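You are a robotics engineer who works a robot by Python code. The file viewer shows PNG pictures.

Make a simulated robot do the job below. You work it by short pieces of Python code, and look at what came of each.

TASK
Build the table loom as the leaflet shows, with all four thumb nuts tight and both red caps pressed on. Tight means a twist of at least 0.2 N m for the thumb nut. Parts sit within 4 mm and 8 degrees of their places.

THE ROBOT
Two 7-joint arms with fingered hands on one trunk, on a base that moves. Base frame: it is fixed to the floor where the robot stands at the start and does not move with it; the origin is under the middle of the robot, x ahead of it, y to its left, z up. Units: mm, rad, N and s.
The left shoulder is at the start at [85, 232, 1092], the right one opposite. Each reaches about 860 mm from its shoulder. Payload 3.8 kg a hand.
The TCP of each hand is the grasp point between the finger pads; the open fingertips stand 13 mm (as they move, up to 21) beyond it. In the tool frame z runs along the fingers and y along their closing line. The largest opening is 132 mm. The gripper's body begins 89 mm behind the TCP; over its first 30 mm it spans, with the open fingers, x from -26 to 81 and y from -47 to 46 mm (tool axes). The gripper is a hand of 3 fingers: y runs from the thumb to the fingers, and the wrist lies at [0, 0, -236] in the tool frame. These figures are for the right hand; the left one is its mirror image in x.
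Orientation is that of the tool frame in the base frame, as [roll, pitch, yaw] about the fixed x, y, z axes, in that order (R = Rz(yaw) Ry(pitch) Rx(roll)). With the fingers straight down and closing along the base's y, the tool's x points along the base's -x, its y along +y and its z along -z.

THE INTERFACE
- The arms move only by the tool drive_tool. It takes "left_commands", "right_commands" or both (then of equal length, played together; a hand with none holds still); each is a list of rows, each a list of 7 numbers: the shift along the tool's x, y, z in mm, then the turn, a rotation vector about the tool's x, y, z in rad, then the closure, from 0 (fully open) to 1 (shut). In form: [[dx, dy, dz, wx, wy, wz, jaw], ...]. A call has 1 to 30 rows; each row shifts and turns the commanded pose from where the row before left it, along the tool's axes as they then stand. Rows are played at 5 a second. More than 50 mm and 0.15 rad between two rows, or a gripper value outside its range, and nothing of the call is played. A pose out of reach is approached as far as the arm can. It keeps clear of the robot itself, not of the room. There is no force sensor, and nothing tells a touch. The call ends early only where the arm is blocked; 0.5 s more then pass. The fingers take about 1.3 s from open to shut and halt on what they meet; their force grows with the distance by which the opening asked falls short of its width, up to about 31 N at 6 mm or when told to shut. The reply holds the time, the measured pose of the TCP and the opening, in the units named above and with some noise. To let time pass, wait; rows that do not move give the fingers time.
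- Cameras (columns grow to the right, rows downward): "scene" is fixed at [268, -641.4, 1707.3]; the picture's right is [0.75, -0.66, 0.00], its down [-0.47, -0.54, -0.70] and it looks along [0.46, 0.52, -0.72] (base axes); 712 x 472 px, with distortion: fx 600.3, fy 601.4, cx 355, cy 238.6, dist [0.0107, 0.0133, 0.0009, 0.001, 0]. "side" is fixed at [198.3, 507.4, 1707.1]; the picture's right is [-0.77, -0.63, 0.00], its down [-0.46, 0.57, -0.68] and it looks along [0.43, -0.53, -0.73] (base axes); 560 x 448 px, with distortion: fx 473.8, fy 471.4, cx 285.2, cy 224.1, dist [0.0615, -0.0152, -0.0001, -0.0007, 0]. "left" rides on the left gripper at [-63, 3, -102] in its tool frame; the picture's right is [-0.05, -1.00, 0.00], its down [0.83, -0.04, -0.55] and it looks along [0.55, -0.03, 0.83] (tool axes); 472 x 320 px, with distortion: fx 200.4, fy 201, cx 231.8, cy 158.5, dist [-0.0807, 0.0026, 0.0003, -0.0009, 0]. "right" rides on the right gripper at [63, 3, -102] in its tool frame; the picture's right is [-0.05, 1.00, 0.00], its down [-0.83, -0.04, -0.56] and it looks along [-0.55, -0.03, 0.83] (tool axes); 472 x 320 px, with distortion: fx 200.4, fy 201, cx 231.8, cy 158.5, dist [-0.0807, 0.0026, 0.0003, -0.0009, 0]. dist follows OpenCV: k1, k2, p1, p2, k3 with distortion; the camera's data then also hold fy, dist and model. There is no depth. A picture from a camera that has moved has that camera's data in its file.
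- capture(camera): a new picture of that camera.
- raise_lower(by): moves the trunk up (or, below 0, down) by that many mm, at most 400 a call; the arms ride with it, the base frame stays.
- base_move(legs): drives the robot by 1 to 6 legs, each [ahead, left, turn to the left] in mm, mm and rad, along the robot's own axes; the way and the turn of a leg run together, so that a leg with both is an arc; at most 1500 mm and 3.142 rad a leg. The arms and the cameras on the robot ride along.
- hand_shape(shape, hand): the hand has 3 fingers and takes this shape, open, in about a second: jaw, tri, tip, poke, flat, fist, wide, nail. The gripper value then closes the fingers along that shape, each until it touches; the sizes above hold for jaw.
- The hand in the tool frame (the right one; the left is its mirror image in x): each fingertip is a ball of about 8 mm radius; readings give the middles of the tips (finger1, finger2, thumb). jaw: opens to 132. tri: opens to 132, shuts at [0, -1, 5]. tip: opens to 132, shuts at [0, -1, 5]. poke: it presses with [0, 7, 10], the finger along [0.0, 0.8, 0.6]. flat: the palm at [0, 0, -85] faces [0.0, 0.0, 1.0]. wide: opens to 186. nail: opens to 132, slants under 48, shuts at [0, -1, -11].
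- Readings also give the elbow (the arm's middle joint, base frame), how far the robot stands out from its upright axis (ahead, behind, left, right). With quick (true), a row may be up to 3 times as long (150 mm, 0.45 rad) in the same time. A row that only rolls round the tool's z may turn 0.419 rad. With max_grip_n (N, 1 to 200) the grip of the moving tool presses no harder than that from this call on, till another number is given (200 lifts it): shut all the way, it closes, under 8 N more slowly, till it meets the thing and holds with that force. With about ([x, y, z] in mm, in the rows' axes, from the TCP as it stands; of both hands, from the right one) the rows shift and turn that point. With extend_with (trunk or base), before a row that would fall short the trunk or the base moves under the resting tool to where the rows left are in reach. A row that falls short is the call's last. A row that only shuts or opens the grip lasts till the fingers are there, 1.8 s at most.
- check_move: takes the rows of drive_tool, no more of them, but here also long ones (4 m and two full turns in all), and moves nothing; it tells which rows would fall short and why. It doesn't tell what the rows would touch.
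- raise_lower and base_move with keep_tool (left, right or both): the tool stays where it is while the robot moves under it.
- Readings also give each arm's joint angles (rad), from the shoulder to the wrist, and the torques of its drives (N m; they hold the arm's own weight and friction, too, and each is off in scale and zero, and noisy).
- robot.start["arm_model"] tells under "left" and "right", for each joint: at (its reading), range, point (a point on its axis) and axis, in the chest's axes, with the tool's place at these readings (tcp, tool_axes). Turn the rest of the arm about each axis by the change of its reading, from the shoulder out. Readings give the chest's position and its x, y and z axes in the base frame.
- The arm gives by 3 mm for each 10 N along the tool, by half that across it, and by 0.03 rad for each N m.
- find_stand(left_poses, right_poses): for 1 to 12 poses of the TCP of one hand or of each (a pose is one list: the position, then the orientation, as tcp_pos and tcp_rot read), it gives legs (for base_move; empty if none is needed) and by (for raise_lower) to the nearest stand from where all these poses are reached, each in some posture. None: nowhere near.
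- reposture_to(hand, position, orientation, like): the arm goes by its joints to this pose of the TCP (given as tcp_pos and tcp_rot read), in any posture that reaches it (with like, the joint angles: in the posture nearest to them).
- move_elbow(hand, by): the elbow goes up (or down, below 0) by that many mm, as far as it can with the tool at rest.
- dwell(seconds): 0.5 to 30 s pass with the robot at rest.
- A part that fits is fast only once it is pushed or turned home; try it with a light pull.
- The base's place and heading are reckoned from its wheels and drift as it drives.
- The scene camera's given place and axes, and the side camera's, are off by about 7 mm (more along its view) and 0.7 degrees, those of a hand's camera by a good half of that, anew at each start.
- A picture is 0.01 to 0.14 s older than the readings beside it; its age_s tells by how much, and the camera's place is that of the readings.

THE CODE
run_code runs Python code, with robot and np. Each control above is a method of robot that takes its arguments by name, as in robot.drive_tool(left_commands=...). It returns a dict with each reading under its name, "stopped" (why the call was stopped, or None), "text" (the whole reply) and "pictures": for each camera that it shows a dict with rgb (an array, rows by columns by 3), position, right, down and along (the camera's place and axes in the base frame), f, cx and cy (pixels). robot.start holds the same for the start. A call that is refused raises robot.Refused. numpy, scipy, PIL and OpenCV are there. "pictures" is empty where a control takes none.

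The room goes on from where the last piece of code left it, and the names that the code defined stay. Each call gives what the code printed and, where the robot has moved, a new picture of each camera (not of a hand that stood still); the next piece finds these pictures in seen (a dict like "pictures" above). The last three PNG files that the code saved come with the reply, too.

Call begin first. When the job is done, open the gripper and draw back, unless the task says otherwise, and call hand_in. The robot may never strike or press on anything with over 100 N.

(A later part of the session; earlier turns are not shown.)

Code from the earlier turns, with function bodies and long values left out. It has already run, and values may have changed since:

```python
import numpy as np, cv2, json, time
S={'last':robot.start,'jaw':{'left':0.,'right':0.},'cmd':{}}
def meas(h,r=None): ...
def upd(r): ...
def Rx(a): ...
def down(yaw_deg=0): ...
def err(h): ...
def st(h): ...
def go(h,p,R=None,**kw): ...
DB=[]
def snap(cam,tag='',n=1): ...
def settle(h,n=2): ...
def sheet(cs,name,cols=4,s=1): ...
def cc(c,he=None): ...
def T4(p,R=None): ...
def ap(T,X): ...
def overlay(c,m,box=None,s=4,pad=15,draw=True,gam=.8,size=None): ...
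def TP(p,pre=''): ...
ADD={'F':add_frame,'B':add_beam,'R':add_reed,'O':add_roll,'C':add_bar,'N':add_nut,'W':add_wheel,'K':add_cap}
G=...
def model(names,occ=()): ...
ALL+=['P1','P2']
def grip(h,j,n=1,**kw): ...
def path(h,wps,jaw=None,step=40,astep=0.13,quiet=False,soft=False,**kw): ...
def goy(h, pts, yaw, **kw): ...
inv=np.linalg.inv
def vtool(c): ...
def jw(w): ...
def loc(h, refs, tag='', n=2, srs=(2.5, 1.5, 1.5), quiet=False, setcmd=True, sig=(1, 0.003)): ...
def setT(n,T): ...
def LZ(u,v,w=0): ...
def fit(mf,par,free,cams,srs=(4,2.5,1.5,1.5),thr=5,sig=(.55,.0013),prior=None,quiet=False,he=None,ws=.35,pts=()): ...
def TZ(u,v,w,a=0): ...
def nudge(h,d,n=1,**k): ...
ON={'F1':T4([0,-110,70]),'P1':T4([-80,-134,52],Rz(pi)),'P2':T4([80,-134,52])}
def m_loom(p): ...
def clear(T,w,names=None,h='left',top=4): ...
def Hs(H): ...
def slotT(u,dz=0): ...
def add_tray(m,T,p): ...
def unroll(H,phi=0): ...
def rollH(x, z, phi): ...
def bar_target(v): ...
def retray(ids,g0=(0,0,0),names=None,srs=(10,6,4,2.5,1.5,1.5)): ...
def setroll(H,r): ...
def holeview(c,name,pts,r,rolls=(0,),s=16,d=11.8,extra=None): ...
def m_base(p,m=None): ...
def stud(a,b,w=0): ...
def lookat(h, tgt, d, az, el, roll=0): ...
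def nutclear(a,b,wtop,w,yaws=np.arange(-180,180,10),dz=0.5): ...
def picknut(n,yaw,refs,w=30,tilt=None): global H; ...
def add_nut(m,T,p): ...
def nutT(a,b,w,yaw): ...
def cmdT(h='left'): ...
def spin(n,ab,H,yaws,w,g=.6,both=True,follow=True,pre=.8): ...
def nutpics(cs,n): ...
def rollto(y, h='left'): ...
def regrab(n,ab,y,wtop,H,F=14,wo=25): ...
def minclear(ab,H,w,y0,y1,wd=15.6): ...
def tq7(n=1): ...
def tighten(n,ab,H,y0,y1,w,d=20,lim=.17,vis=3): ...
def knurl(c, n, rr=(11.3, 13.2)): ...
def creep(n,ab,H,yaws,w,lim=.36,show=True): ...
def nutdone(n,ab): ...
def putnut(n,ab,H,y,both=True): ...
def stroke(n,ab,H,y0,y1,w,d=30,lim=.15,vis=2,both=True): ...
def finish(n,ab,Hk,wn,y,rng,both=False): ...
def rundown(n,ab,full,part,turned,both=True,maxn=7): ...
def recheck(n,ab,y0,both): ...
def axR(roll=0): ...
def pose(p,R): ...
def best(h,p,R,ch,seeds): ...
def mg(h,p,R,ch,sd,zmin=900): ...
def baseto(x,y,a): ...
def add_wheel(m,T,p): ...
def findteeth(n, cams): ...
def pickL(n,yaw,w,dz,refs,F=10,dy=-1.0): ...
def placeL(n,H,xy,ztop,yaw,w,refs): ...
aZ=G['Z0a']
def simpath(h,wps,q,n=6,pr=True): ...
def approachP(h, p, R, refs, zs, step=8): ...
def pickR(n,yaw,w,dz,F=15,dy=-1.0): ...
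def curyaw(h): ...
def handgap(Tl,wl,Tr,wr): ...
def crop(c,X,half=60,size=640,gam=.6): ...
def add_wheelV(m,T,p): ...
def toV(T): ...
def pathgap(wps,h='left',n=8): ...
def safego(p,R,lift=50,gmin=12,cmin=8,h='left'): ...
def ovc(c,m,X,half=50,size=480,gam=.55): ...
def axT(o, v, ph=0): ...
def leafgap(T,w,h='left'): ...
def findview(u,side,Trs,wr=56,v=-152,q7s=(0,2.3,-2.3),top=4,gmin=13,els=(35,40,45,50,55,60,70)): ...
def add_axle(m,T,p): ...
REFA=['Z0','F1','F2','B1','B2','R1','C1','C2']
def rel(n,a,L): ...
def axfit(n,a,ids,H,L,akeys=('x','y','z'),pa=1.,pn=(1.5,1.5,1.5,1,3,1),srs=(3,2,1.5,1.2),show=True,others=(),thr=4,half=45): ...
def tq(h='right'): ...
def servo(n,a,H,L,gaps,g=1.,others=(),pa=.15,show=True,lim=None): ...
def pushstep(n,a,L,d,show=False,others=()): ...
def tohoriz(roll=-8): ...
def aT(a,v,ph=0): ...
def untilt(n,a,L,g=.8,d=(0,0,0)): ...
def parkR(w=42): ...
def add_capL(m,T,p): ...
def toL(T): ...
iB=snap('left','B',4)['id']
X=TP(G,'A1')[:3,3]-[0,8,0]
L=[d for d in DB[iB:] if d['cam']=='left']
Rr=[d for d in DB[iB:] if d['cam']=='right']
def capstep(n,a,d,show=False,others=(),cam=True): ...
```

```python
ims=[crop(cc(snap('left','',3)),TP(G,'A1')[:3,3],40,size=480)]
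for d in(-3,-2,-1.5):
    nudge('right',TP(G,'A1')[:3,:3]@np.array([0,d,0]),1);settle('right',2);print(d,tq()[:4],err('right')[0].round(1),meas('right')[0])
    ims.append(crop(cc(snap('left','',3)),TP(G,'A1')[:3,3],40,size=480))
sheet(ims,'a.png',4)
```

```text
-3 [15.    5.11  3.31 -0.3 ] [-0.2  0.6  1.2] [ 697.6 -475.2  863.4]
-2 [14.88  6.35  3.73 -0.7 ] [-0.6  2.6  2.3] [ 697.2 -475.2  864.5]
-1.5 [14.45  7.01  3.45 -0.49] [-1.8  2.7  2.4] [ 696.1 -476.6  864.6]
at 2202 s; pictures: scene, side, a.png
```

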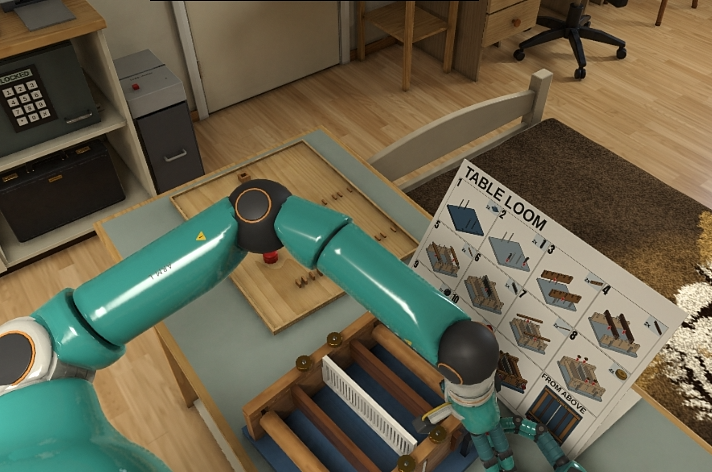

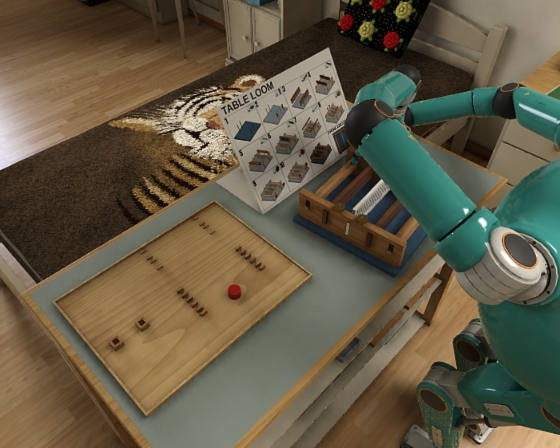

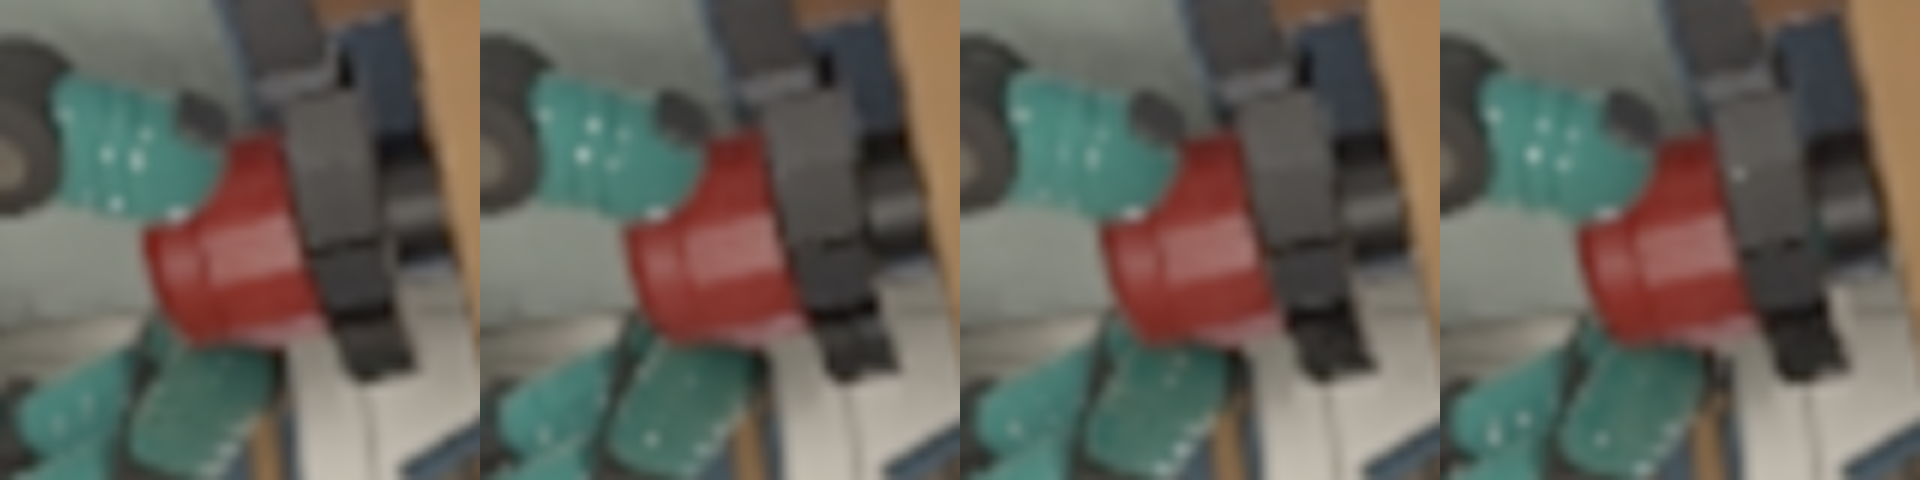

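```python
ims=ims[-1:]
for d in(-1.5,-1.5):
    nudge('right',TP(G,'A1')[:3,:3]@np.array([0,d,0]),1);settle('right',2);print(d,tq()[:4],err('right')[0].round(1),meas('right')[0],S['last']['right_gripper_width'])
    ims.append(crop(cc(snap('left','',3)),TP(G,'A1')[:3,3],40,size=480))
sheet(ims,'a.png',4)
```

```text
-1.5 [13.95  7.9   3.43 -1.24] [-1.9  4.   2.4] [ 696.  -476.8  864.6] 18.3
-1.5 [14.81  5.88  3.62 -0.64] [-1.2  0.8  1.6] [ 696.7 -481.5  863.8] 18.2
at 2204 s; pictures: scene, right, side, a.png
```

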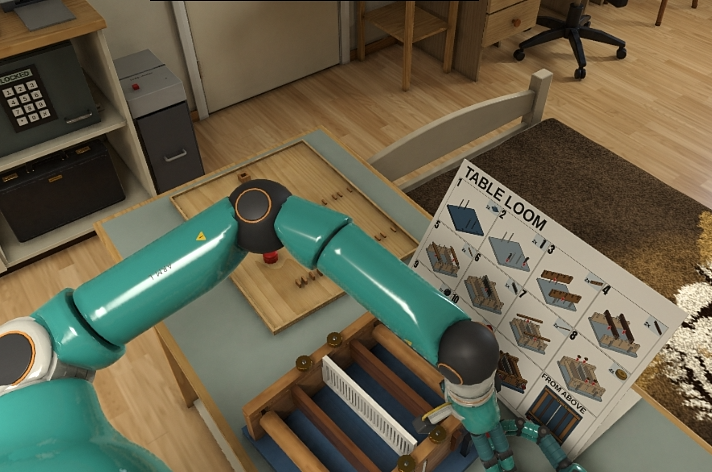

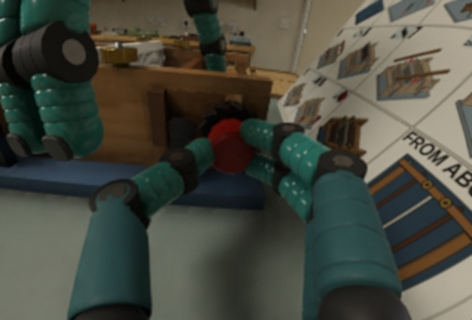

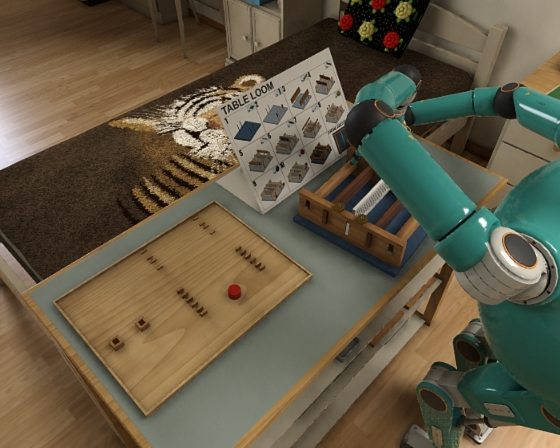

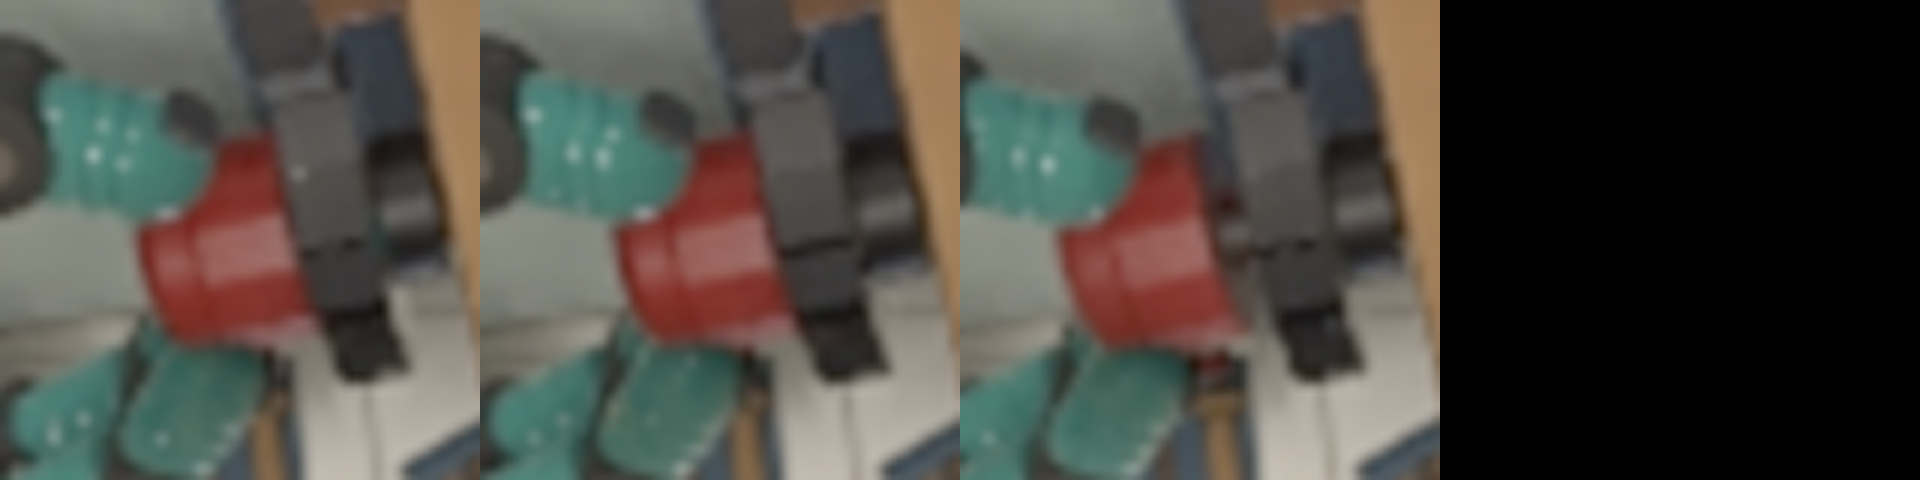

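```python
ims=[]
for d in(2,2,1.5,1.5,1.5,1.3):
    nudge('right',TP(G,'A1')[:3,:3]@np.array([0,d,0]),1);settle('right',2);print(d,tq()[:4],err('right')[0].round(1),meas('right')[0],S['last']['right_gripper_width'])
    ims.append(crop(cc(snap('left','',3)),TP(G,'A1')[:3,3],40,size=480))
sheet(ims,'a.png',3)
```

```text
2 [14.99  5.5   3.78  0.59] [-1.2 -0.8  2.1] [ 696.7 -481.1  864.3] 18.2
2 [16.09  4.7   4.3   0.32] [-0.1 -0.4  1.7] [ 697.7 -478.7  863.9] 18.3
1.5 [15.    4.39  3.62 -0.12] [-2.  -0.5  1.2] [ 695.8 -477.3  863.4] 18.3
1.5 [15.44  3.99  3.59  0.51] [-0.4 -0.8  2.5] [ 697.4 -476.1  864.7] 18.5
1.5 [14.65  3.82  3.5   1.14] [-0.6 -1.2  1.5] [ 697.2 -475.   863.7] 18.6
1.3 [15.4   3.05  3.72  0.94] [-0.4 -2.3  1.5] [ 697.4 -474.8  863.7] 18.6
at 2210 s; pictures: scene, right, side, a.png
```

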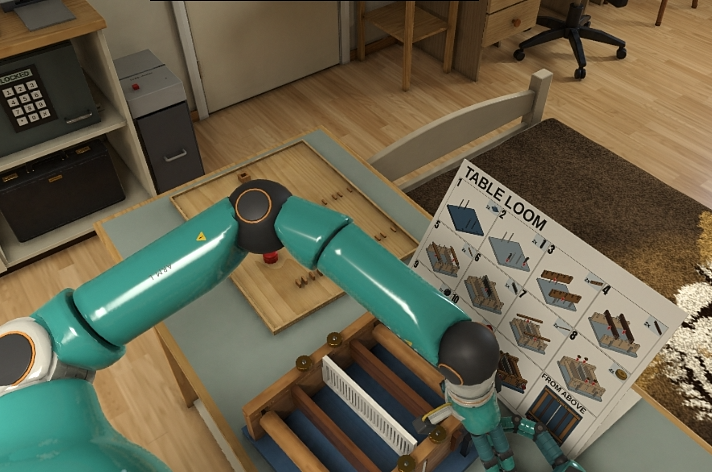

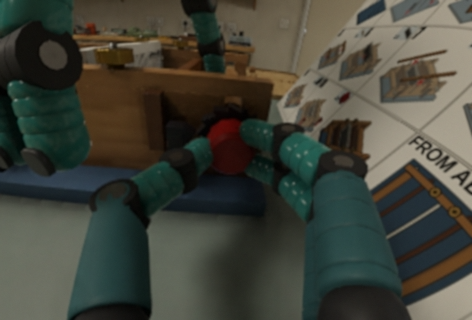

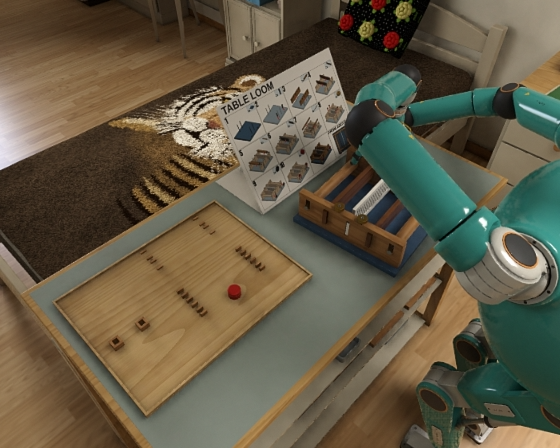

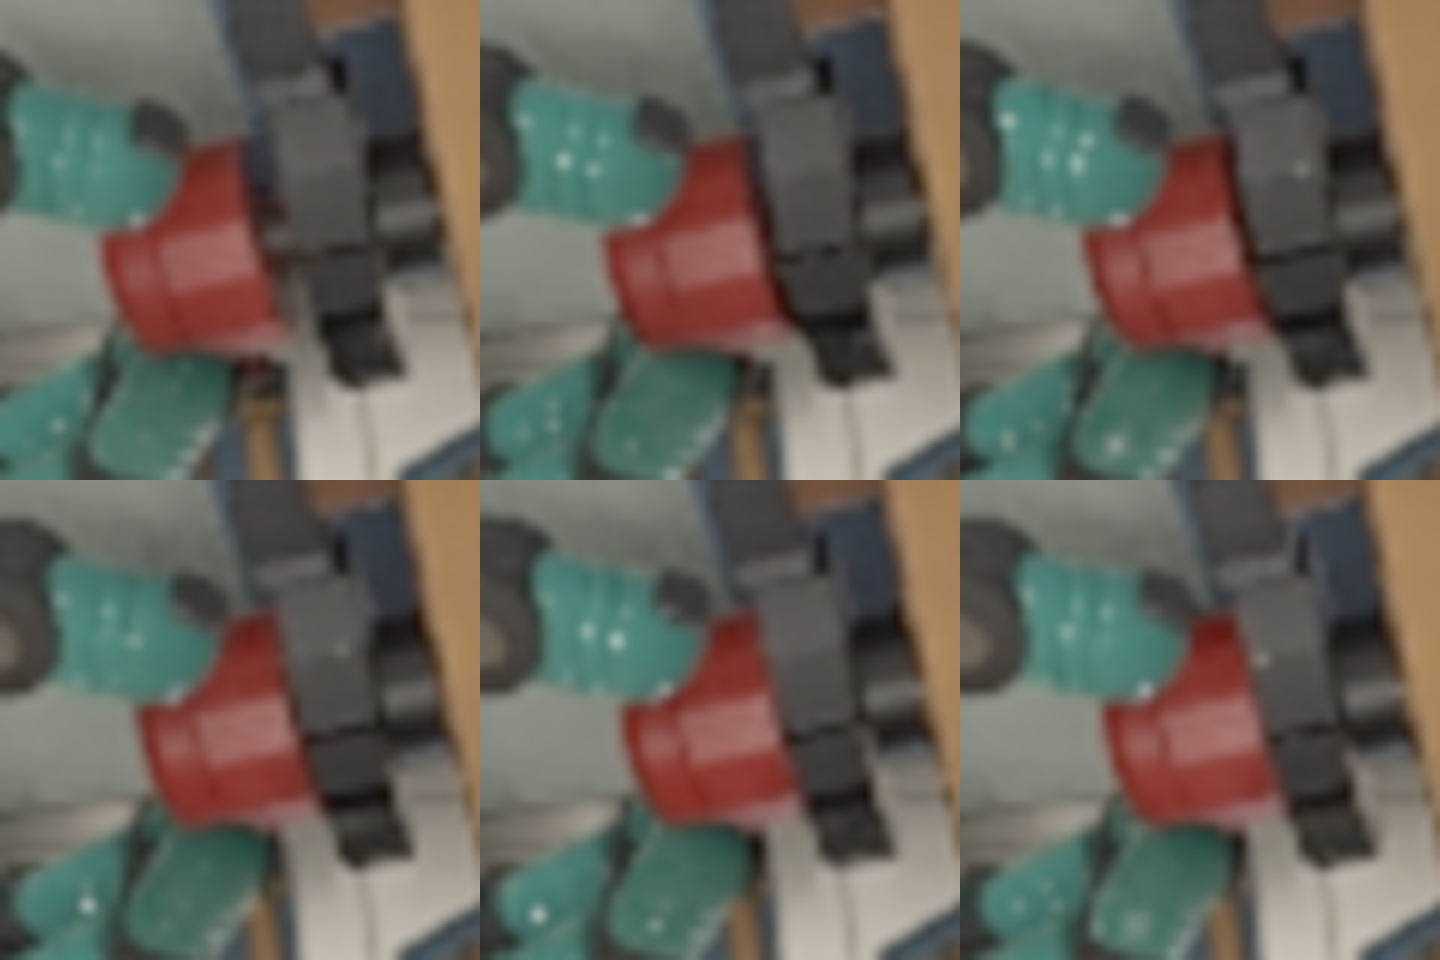

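```python
RA=TP(G,'A1')[:3,:3]
nudge('right',RA@np.array([0,-1.5,0]),1);settle('right',1)
grip('right',jw(44),1,max_grip_n=8);settle('right',1)
nudge('right',RA@np.array([0,-30,0]),5);settle('right',1)
setT('L1',aT('A1',-160))
VT1=lookat('left',LZ(118,-146,46),185,180,80);print(handgap(T4(*VT1),131,cmdT('right'),50))
i1=snap('left','B',4)['id']
p0,R0=S['cmd']['left'];path('left',[(p0+[0,0,50],R0),([690,-440,965],down(90))],quiet=True)
safego(*VT1,lift=15);i2=snap('left','T',4)['id'];i3=snap('right','R',3)['id']
def endfit(n,w,ids,dims=()):
    cs=[{**cc(DB[i]),'sig':(1.5,.003)} for i in ids];occ=['N3','N4','P1','P2']
    _,cs=fit(model(REFA,occ+[n,w]),G,[],cs,srs=(4,2.5,1.5),quiet=True)
    pr={n+'x':.7,n+'y':2,n+'z':.7,n+'a':1,n+'rx':1,w+'x':.7,w+'y':1.5,w+'z':.7,w+'ry':8,w+'a':1,w+'rx':1,**{d:.7 for d in dims}}
    p,cs=fit(model(REFA+[n,w],occ),G,list(pr),[{**c,'sig':(.4,.001)} for c in cs],srs=(2.5,1.5,1.2),prior=pr,thr=4,quiet=True);p.pop('_dx');G.update(p)
    Z=inv(TP(G,'Z0'))
    for k in(n,w): E=Z@TP(G,k);print(k,E[:3,3].round(2),'tilt',np.degrees([E[0,1],E[2,1]]).round(1))
    print({d:round(G[d],2) for d in dims},'shift',[(c['position']-cc(DB[c['id']])['position']).round(1).tolist() for c in cs])
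    sheet([ovc(c,model([n,w],REFA+occ)(G),TP(G,w)[:3,3],half=40,size=640) for c in cs],'a.png',3);return cs
cs=endfit('L1','V1',[i1,i2,i3],dims=['lh'])
```

```text
(35.5, 'thumb', 'finger')
L1 [ 117.12 -159.65   45.74] tilt [-0.9  0.2]
V1 [ 117.46 -137.64   45.32] tilt [-0.1 -0.2]
{'lh': 21.49} shift [[0.4, 0.4, -1.0], [0.5, 0.1, 0.5], [-0.9, 1.5, 2.6]]
at 2220 s; pictures: scene, right, left, side, a.png
```

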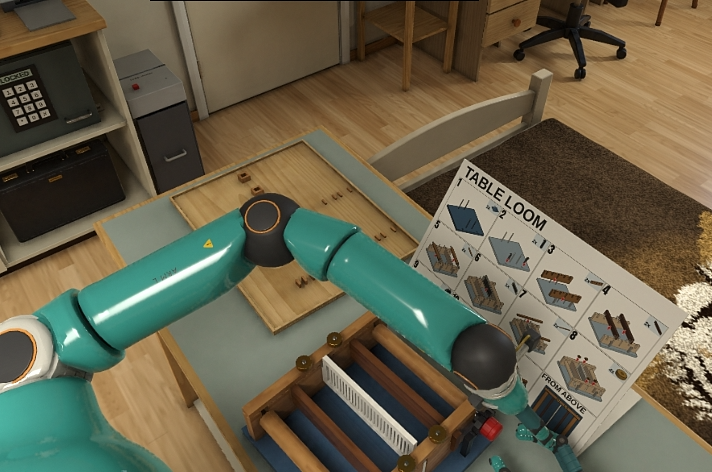

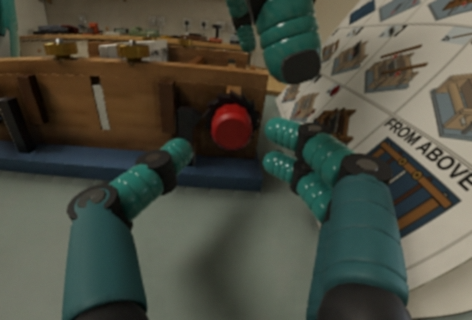

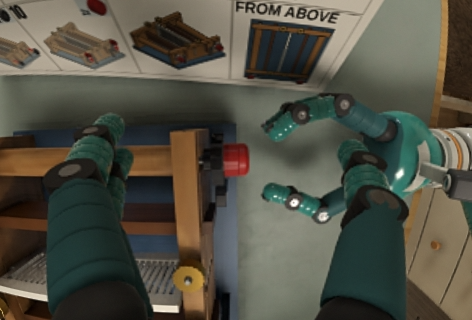

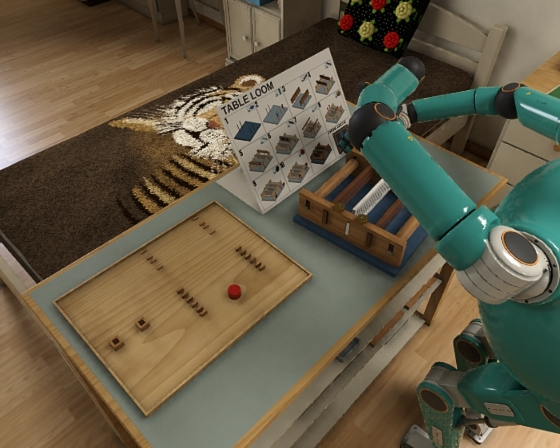

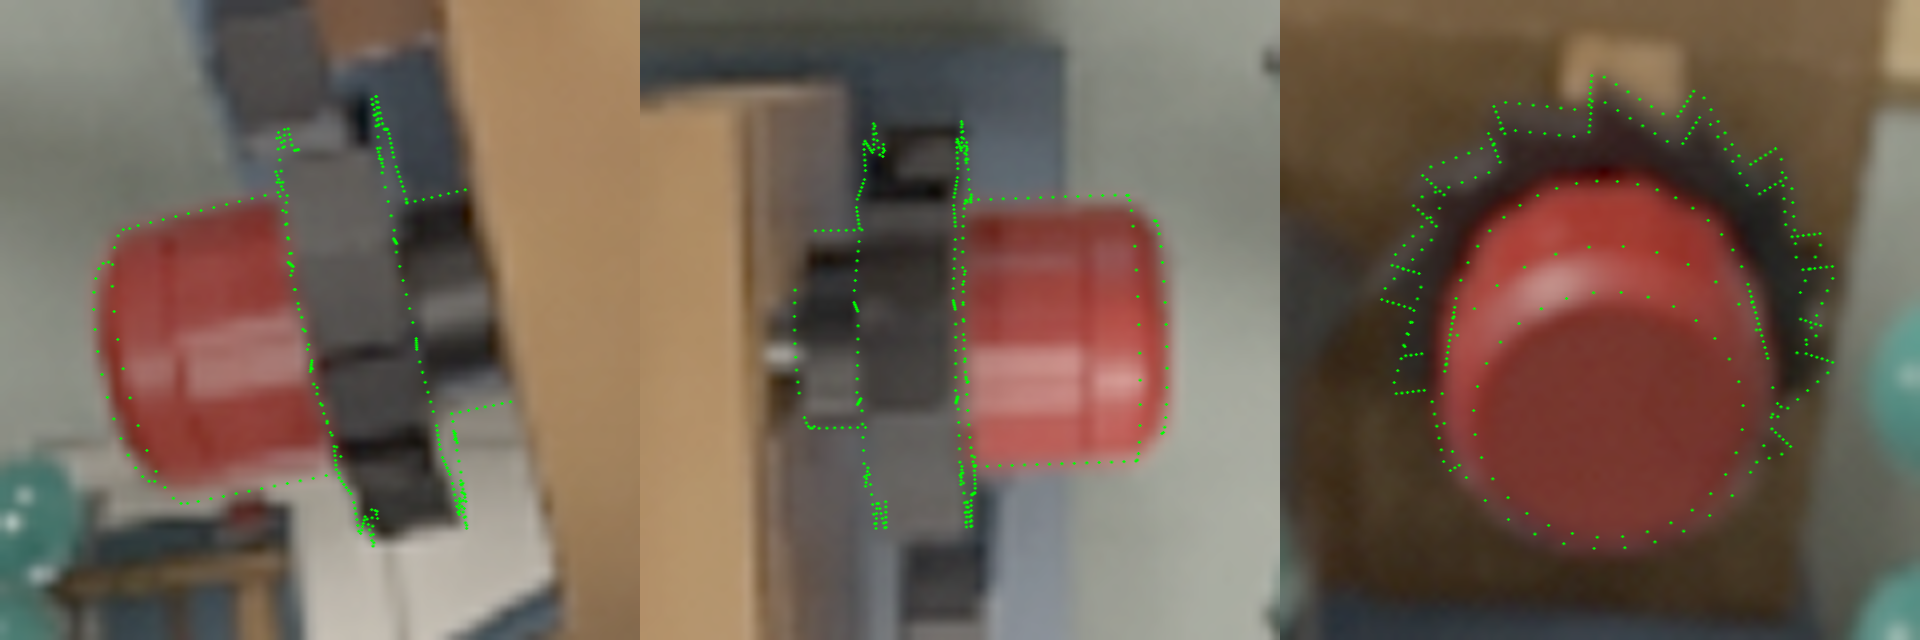

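```python
ON['L1']=inv(TP(G,'Z0'))@TP(G,'L1');ON['V1']=inv(TP(G,'Z0'))@TP(G,'V1');ALL.append('L1')
def add_stub(m,T,p): m.cyl(T,(0,0,0),(0,-7,0),p['or'],n=5,ends=(1,0),nc=16)
ADD['E']=add_stub
p0,R0=S['cmd']['left'];go('left',p0+[0,0,55],R0,quiet=True)
go('left',[690,-400,985],down(45),quiet=True)
goy('left',[LZ(118,150,160),LZ(118,165,85)],90+aZ,quiet=True);settle('left',1);st('left')
setT('E1',TZ(117.9,125.3,45.8))
def stubfit(e,ids):
    cs=[{**cc(DB[i]),'sig':(1.5,.003)} for i in ids]
    _,cs=fit(model(REFA),G,[],cs,srs=(4,2.5,1.5),quiet=True)
    pr={e+'x':.7,e+'y':2,e+'z':.4}
    p,cs=fit(model(REFA+[e]),G,list(pr),[{**c,'sig':(.4,.001)} for c in cs],srs=(2.5,1.5,1.2),prior=pr,thr=4,quiet=True);p.pop('_dx');G.update(p)
    print(e,ap(inv(TP(G,'Z0')),TP(G,e)[:3,3]).round(2),'shift',[(c['position']-cc(DB[c['id']])['position']).round(1).tolist() for c in cs])
    sheet([ovc(c,model([e]+REFA)(G),TP(G,e)[:3,3],half=40,size=640) for c in cs],'a.png',3);return cs
j1=snap('left','E',4)['id'];cs=stubfit('E1',[j1])
Tb=T4(ap(TP(G,'E1'),[8,20,5]),down(90+aZ));print(clear(Tb,0,top=4),leafgap(Tb,0))
```

```text
left pos [ 693.3 -149.3  905.8] err [-0.36  1.2   1.8 ] [0.17 0.32 0.06] w 130.8 q [ 2.14  1.23 -1.58  1.68 -1.31  1.45  0.99] t 2225.3
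E1 [117.85 124.36  45.83] shift [[-0.6, -0.2, 0.3]]
[(-1.5, 'O1', 'finger'), (3.1, 'C1', 'finger'), (4.8, 'F2', 'finger'), (12.6, 'O1', 'thumb')] 91.3
at 2225 s; pictures: scene, left, side, a.png
```

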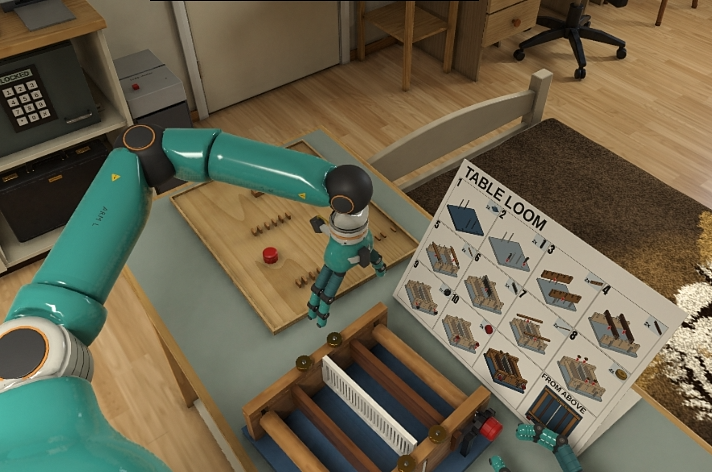

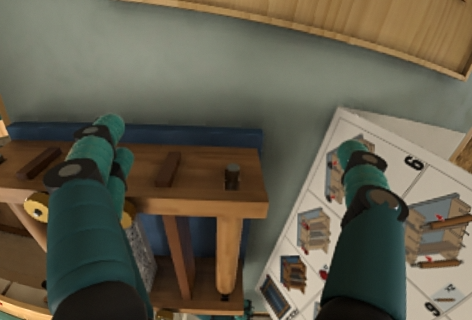

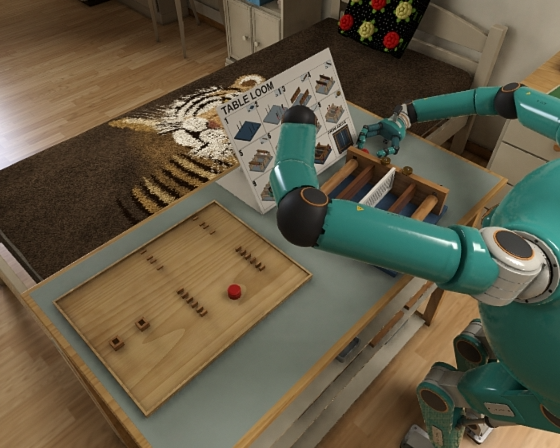

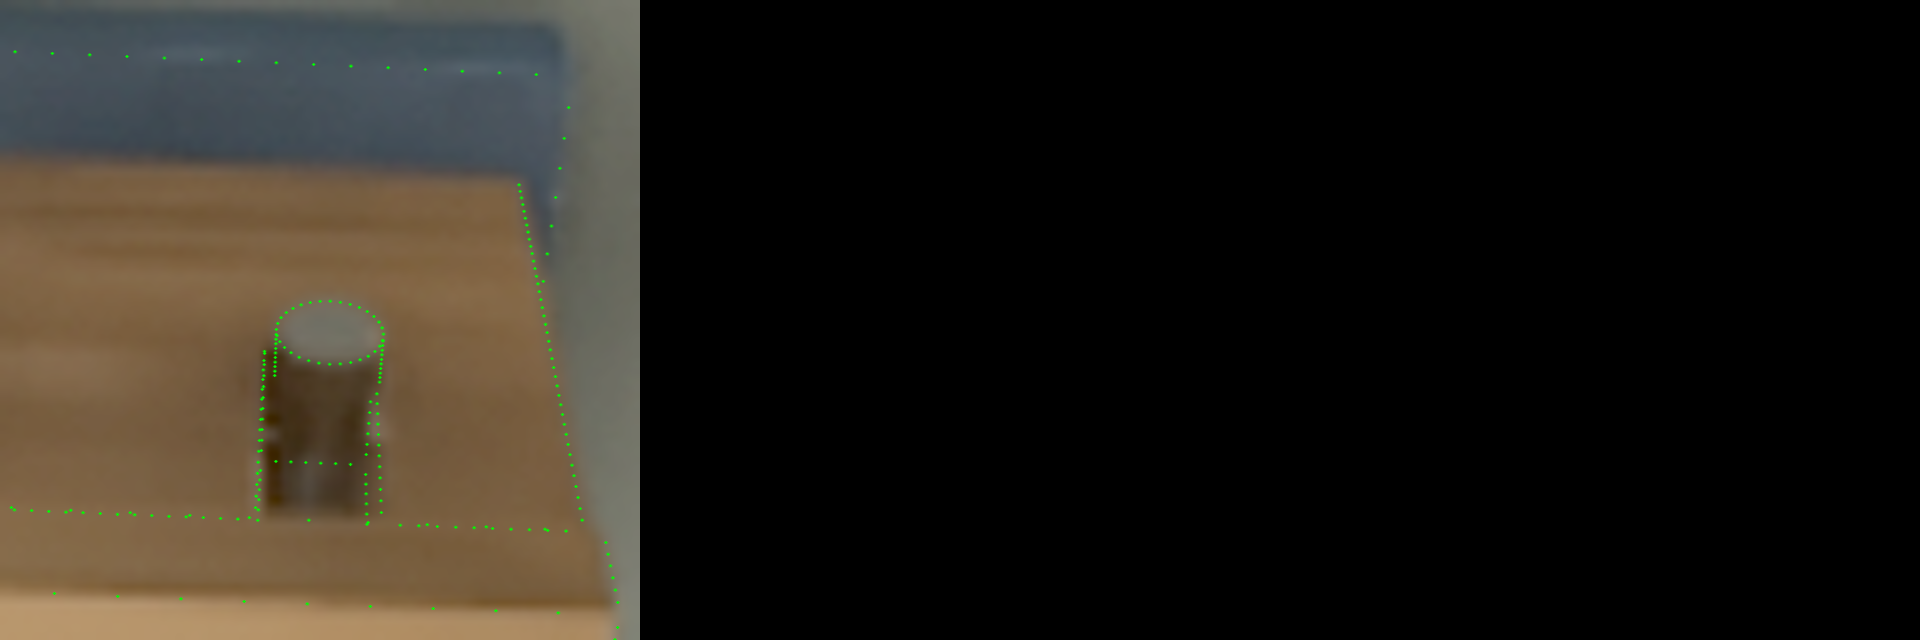

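```python
def braceT(e,gap):
    R=TP(G,'Z0')[:3,:3]@Rx(np.radians(-12))@down(90);c=ap(TP(G,e),[0,8+gap,0]);return T4(c-R@np.array([12,8,5.]),R)
grip('left',1,1,max_grip_n=25);print(S['last']['left_fingertips'])
Tb=braceT('E1',0);print(clear(Tb,0,top=4))
Tb=braceT('E1',10);path('left',[(Tb[:3,3]+[0,5,20],Tb[:3,:3]),(Tb[:3,3],Tb[:3,:3])],step=10,quiet=True);settle('left',1)
c,T=loc('left',REFA,srs=(4,2.5,1.5),setcmd=False);S['cmd']['left']=(T[:3,3].copy(),S['cmd']['left'][1])
Tb=braceT('E1',4);go('left',Tb[:3,3],Tb[:3,:3],step=4,quiet=True);settle('left',1)
c,T=loc('left',REFA,setcmd=False);S['cmd']['left']=(T[:3,3].copy(),S['cmd']['left'][1])
print('tip vs end',ap(inv(TP(G,'E1'))@T,[12,8,5]))
grip('right',1,1,max_grip_n=25);print(S['last']['right_fingertips'])
cr,Tr=loc('right',REFA+['L1'],srs=(4,2.5,1.5),setcmd=False);print('cap top in tool',ap(inv(Tr),TP(G,'L1')[:3,3]))
sheet([overlay(c,model(['E1']+REFA)(G),box=(150,70,330,230),size=(720,640),gam=.6),overlay(cr,model(['L1']+REFA)(G),box=(150,70,330,230),size=(720,640),gam=.6)],'a.png',2)
```

```text
[[-12.0, 2.0, 4.3], [11.9, 2.0, 3.8], [-0.1, -2.8, 1.6]]
[(-1.3, 'O1', 'finger'), (7.1, 'F2', 'finger'), (8.4, 'C1', 'finger'), (12.5, 'O1', 'thumb')]
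 | med 0.4 [335]
vis [ 700.35 -159.76  867.14] -cmd [-1.33  0.47 -0.09] [ 0.33 -0.18  0.17] -meas [-0.15  0.14  1.14]
 | med 0.36 [335]
vis [ 701.87 -166.59  866.74] -cmd [ 0.09 -0.36 -0.49] [ 0.2  -0.04  0.05] -meas [ 0.07  0.51 -0.66]
tip vs end [ 0.1  11.63 -0.54]
[[11.9, 2.6, 3.8], [-12.5, 2.3, 3.8], [0.5, -1.4, 3.1]]
 | med 0.54 [541]
vis [ 695.75 -502.81  864.74] -cmd [-2.44  1.19  2.5 ] [-0.03 -0.24 -0.03] -meas [-0.35  1.19  2.24]
cap top in tool [-0.89  2.81 27.65]
at 2235 s; pictures: scene, right, left, side, a.png
```

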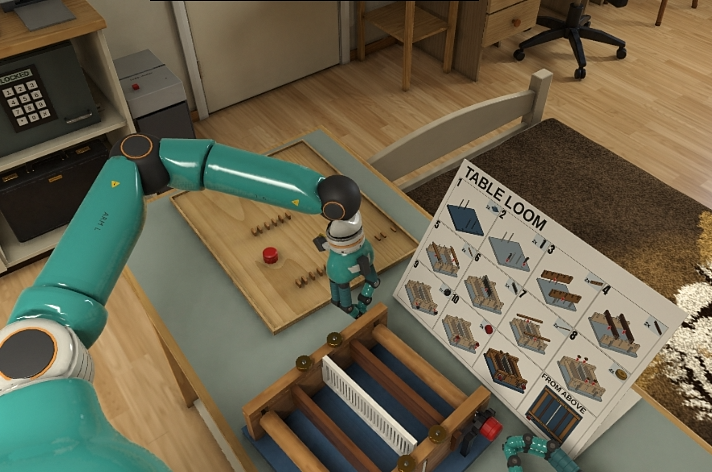

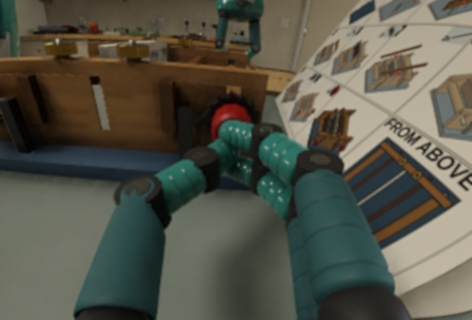

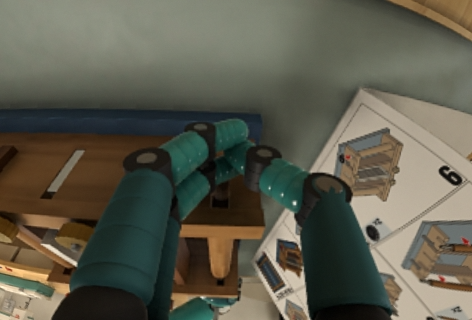

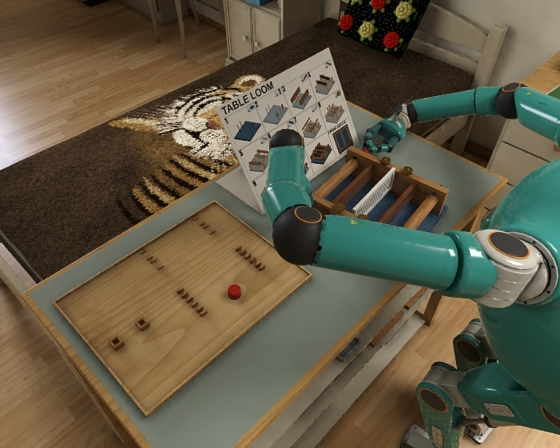

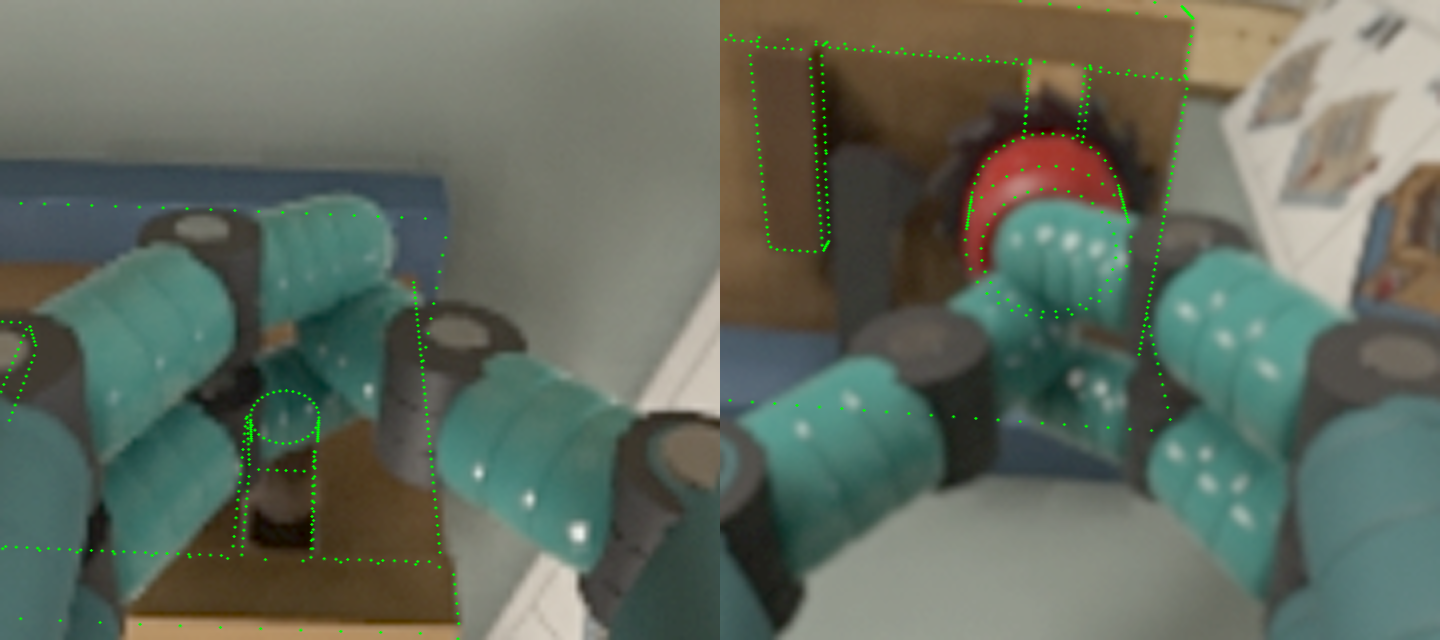

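```python
RZ=TP(G,'Z0')[:3,:3]
def sq(dl,dr):
    if np.any(dl): nudge('left',RZ@np.array(dl,float),max(1,int(np.ceil(np.abs(dl).max()/3))))
    if np.any(dr): nudge('right',RZ@np.array(dr,float),max(1,int(np.ceil(np.abs(dr).max()/3))))
    settle('right',2);pl,pr_=meas('left')[0],meas('right')[0]
    print('L',pl,'lag %.1f'%err('left')[0][1],tq('left')[:4],S['last']['left_fingertips'][1],'| R',pr_,'lag %.1f'%err('right')[0][1],tq()[:4],S['last']['right_fingertips'][2],'| span %.1f'%(pl[1]-pr_[1]))
sq([-5,0,.5],[2.8,12,-.5])
sq([0,-2,0],[0,2,0]);sq([0,-2,0],[0,0,0]);sq([0,-1.5,0],[0,1.5,0]);sq([0,0,0],[0,1.5,0])
```

```text
L [ 695.3 -167.5  867.7] lag -0.8 [14.35  3.49  5.72 -0.63] [12.4, 0.8, 4.1] | R [ 700.3 -492.8  862.2] lag -0.8 [16.32  6.46  4.68 -0.57] [-0.2, -1.1, 1.6] | span 325.3
L [ 697.4 -169.6  867.3] lag -0.9 [14.47  3.55  5.69 -1.03] [12.4, 0.8, 4.1] | R [ 699.3 -489.5  860.9] lag 0.5 [16.6   5.99  4.77 -0.2 ] [-0.2, -1.1, 1.6] | span 319.9
L [ 696.9 -170.6  869.4] lag 0.1 [14.37  4.13  5.73 -0.63] [12.4, 0.8, 4.1] | R [ 699.3 -489.5  860.8] lag 0.5 [16.72  5.84  4.49 -0.43] [-0.2, -1.1, 1.6] | span 318.9
L [ 698.2 -171.5  869.3] lag 0.7 [14.61  3.54  5.76 -1.08] [12.4, 0.8, 4.1] | R [ 700.1 -489.1  863.6] lag -0.6 [16.81  5.46  4.73 -0.42] [-0.2, -1.1, 1.6] | span 317.6
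L [ 698.1 -171.2  869.3] lag 1.0 [14.77  2.9   6.17 -0.25] [12.4, 0.8, 4.1] | R [ 700.1 -489.   863.9] lag -2.0 [16.91  4.37  4.48  0.49] [-0.2, -1.1, 1.6] | span 317.8
at 2243 s; pictures: scene, right, left, side
```

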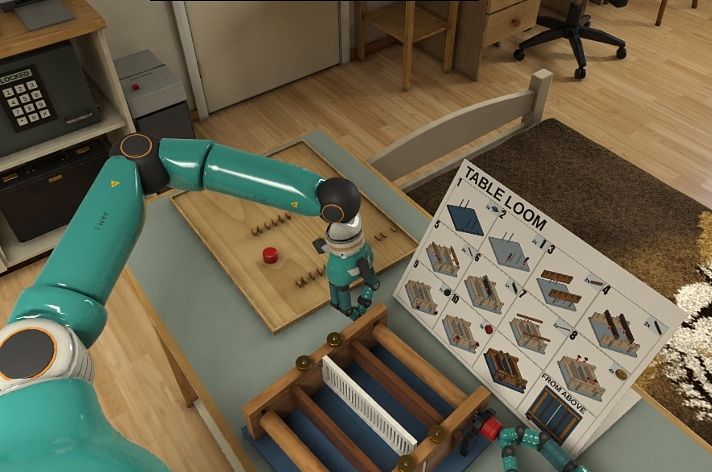

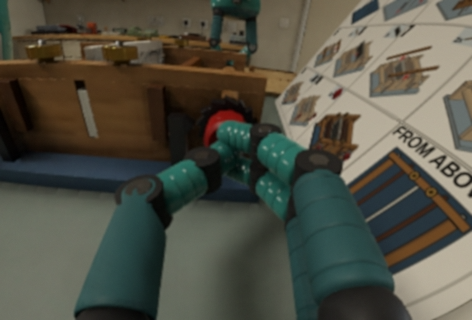

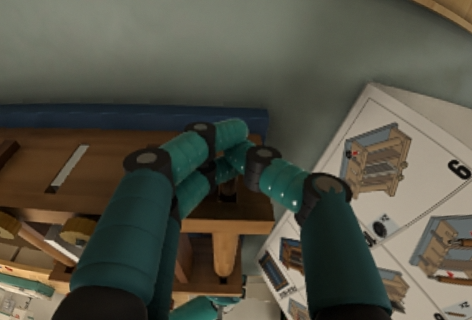

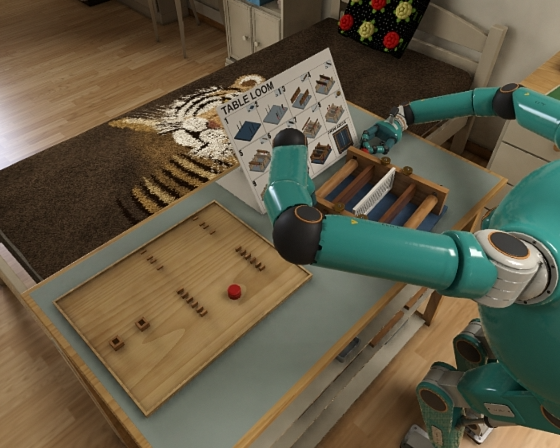

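```python
sq([0,-1.3,0],[0,1.3,0]);sq([0,0,0],[0,1.5,0]);sq([0,-1.3,0],[0,1.3,0]);sq([0,0,0],[0,1.3,0])
```

```text
L [ 698.1 -171.5  868.9] lag 2.0 [15.4   1.32  6.61 -0.42] [12.4, 0.8, 4.1] | R [ 700.3 -489.   863.8] lag -3.3 [16.39  3.06  4.24  1.24] [-0.2, -1.1, 1.6] | span 317.5
L [ 698.1 -171.4  868.9] lag 2.1 [15.23  1.14  6.45 -0.26] [12.4, 0.8, 4.1] | R [ 700.3 -488.9  863.9] lag -4.7 [17.37  1.93  4.77  1.93] [-0.2, -1.1, 1.6] | span 317.5
L [ 698.3 -171.6  868.9] lag 3.2 [15.73 -0.29  7.58 -0.01] [12.4, 0.8, 4.1] | R [ 700.4 -488.6  864. ] lag -5.7 [17.78  0.44  4.84  2.49] [0.0, 0.3, 1.1] | span 317.0
L [ 698.3 -171.6  868.9] lag 3.2 [15.9  -0.26  7.68  0.  ] [12.4, 0.8, 4.1] | R [ 699.9 -487.8  863.9] lag -6.2 [17.89  0.25  5.05  2.66] [0.0, 0.3, 1.1] | span 316.2
at 2248 s; pictures: scene, side
```

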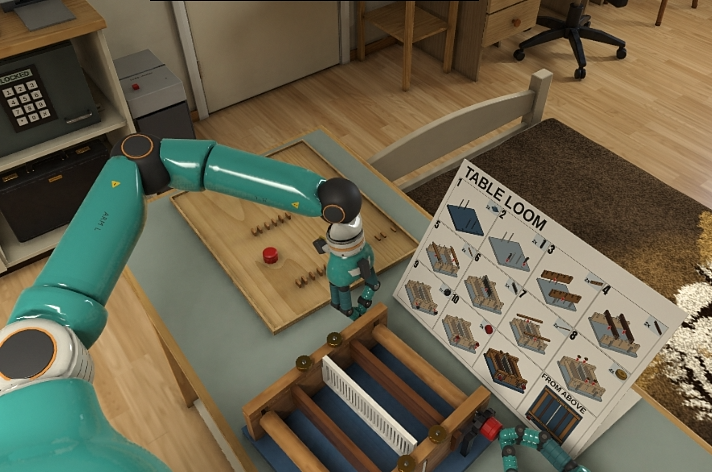

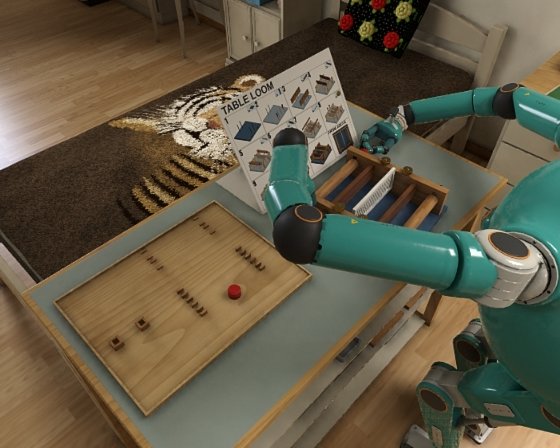

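```python
sq([0,-1.1,0],[0,1.4,0]);print(S['last']['right_fingertips'],S['last']['left_fingertips'])
sq([0,0,0],[0,1.3,0]);print(S['last']['right_fingertips'])
def both(dl,dr,n=1):
    dl=RZ@np.array(dl,float)/n;dr=RZ@np.array(dr,float)/n;(pl,Rl),(pr_,Rr)=S['cmd']['left'],S['cmd']['right']
    r=upd(robot.drive_tool(left_commands=[[*map(float,Rl.T@dl),0,0,0,S['jaw']['left']]]*n,right_commands=[[*map(float,Rr.T@dr),0,0,0,S['jaw']['right']]]*n))
    S['cmd']['left']=(pl+n*dl,Rl);S['cmd']['right']=(pr_+n*dr,Rr);print(r['stopped'])
el,er=err('left')[0][1],err('right')[0][1]
both([0,el*.75,0],[0,er*.75,0],3);sq([0,0,0],[0,0,0])
both([0,12,0],[0,-20,0],5);sq([0,0,0],[0,0,0])
```

```text
L [ 698.2 -171.6  868.9] lag 4.3 [16.09 -1.02  7.91  0.39] [12.4, 0.8, 4.1] | R [ 700.  -487.7  863.9] lag -7.5 [18.06 -0.63  4.95  3.4 ] [0.0, 0.3, 1.1] | span 316.1
[[11.6, 2.5, 3.0], [-11.6, 1.2, 3.8], [0.0, 0.3, 1.1]] [[-12.8, 0.7, 3.9], [12.4, 0.8, 4.1], [-0.3, -2.0, 1.9]]
L [ 698.2 -171.6  868.9] lag 4.3 [16.31 -1.5   8.3   0.86] [11.6, 1.7, 3.2] | R [ 700.1 -487.7  863.9] lag -8.8 [18.63 -1.88  4.68  4.1 ] [0.0, 0.3, 1.1] | span 316.1
[[11.6, 2.5, 3.0], [-11.6, 1.2, 3.8], [0.0, 0.3, 1.1]]
None
L [ 698.2 -171.5  868.9] lag 1.2 [15.13  2.05  7.03 -0.33] [11.6, 1.0, 4.3] | R [ 700.1 -487.9  863.8] lag -2.4 [16.67  2.73  4.49  1.05] [0.0, 0.3, 1.1] | span 316.4
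None
L [ 698.8 -160.6  867.7] lag 0.1 [14.73  3.56  5.68 -0.63] [11.6, 1.0, 4.3] | R [ 699.8 -506.4  865. ] lag -0.9 [16.86  5.86  4.56 -0.72] [0.0, 0.3, 1.1] | span 345.8
at 2253 s; pictures: scene, right, left, side
```

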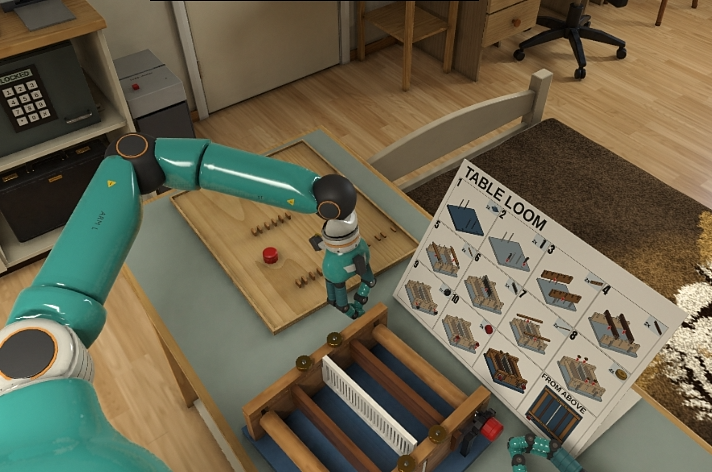

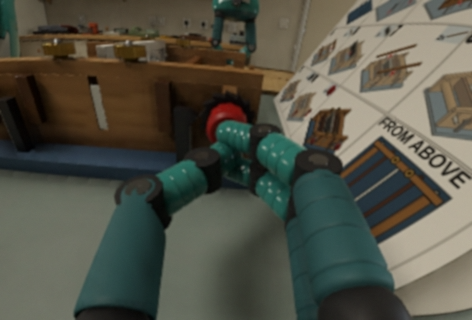

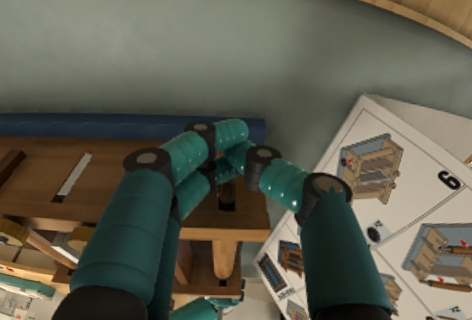

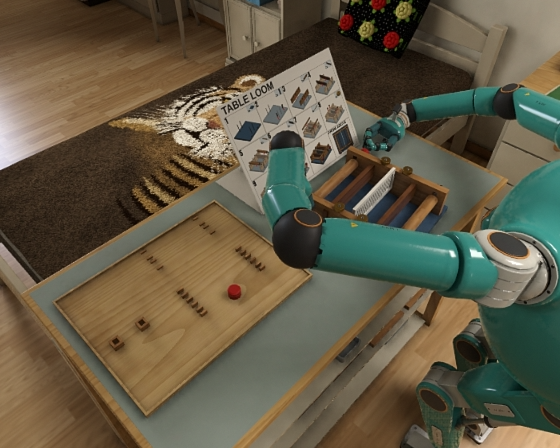

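```python
p0,R0=S['cmd']['left'];go('left',LZ(118,165,85),down(90+aZ),quiet=True,jaw=0);grip('left',0,1);settle('left',1)
j1=snap('left','E',4)['id'];cs=stubfit('E1',[j1])
grip('right',jw(44),1);nudge('right',RZ@np.array([-2.5,-10,0]),2)
goy('left',[LZ(118,160,165),[690,-400,985]],45,quiet=True)
safego(*VT1,lift=15);i2=snap('left','T',4)['id'];i3=snap('right','R',3)['id']
cs=endfit('L1','V1',[i2,i3])
```

```text
E1 [117.74 124.28  45.83] shift [[0.1, 0.8, 1.3]]
L1 [ 117.25 -160.37   45.57] tilt [-0.8  0.6]
V1 [ 117.57 -138.     45.26] tilt [-0.7  1.5]
{} shift [[-0.5, 0.5, 0.3], [-0.3, 2.0, 3.5]]
at 2261 s; pictures: scene, right, left, side, a.png
```

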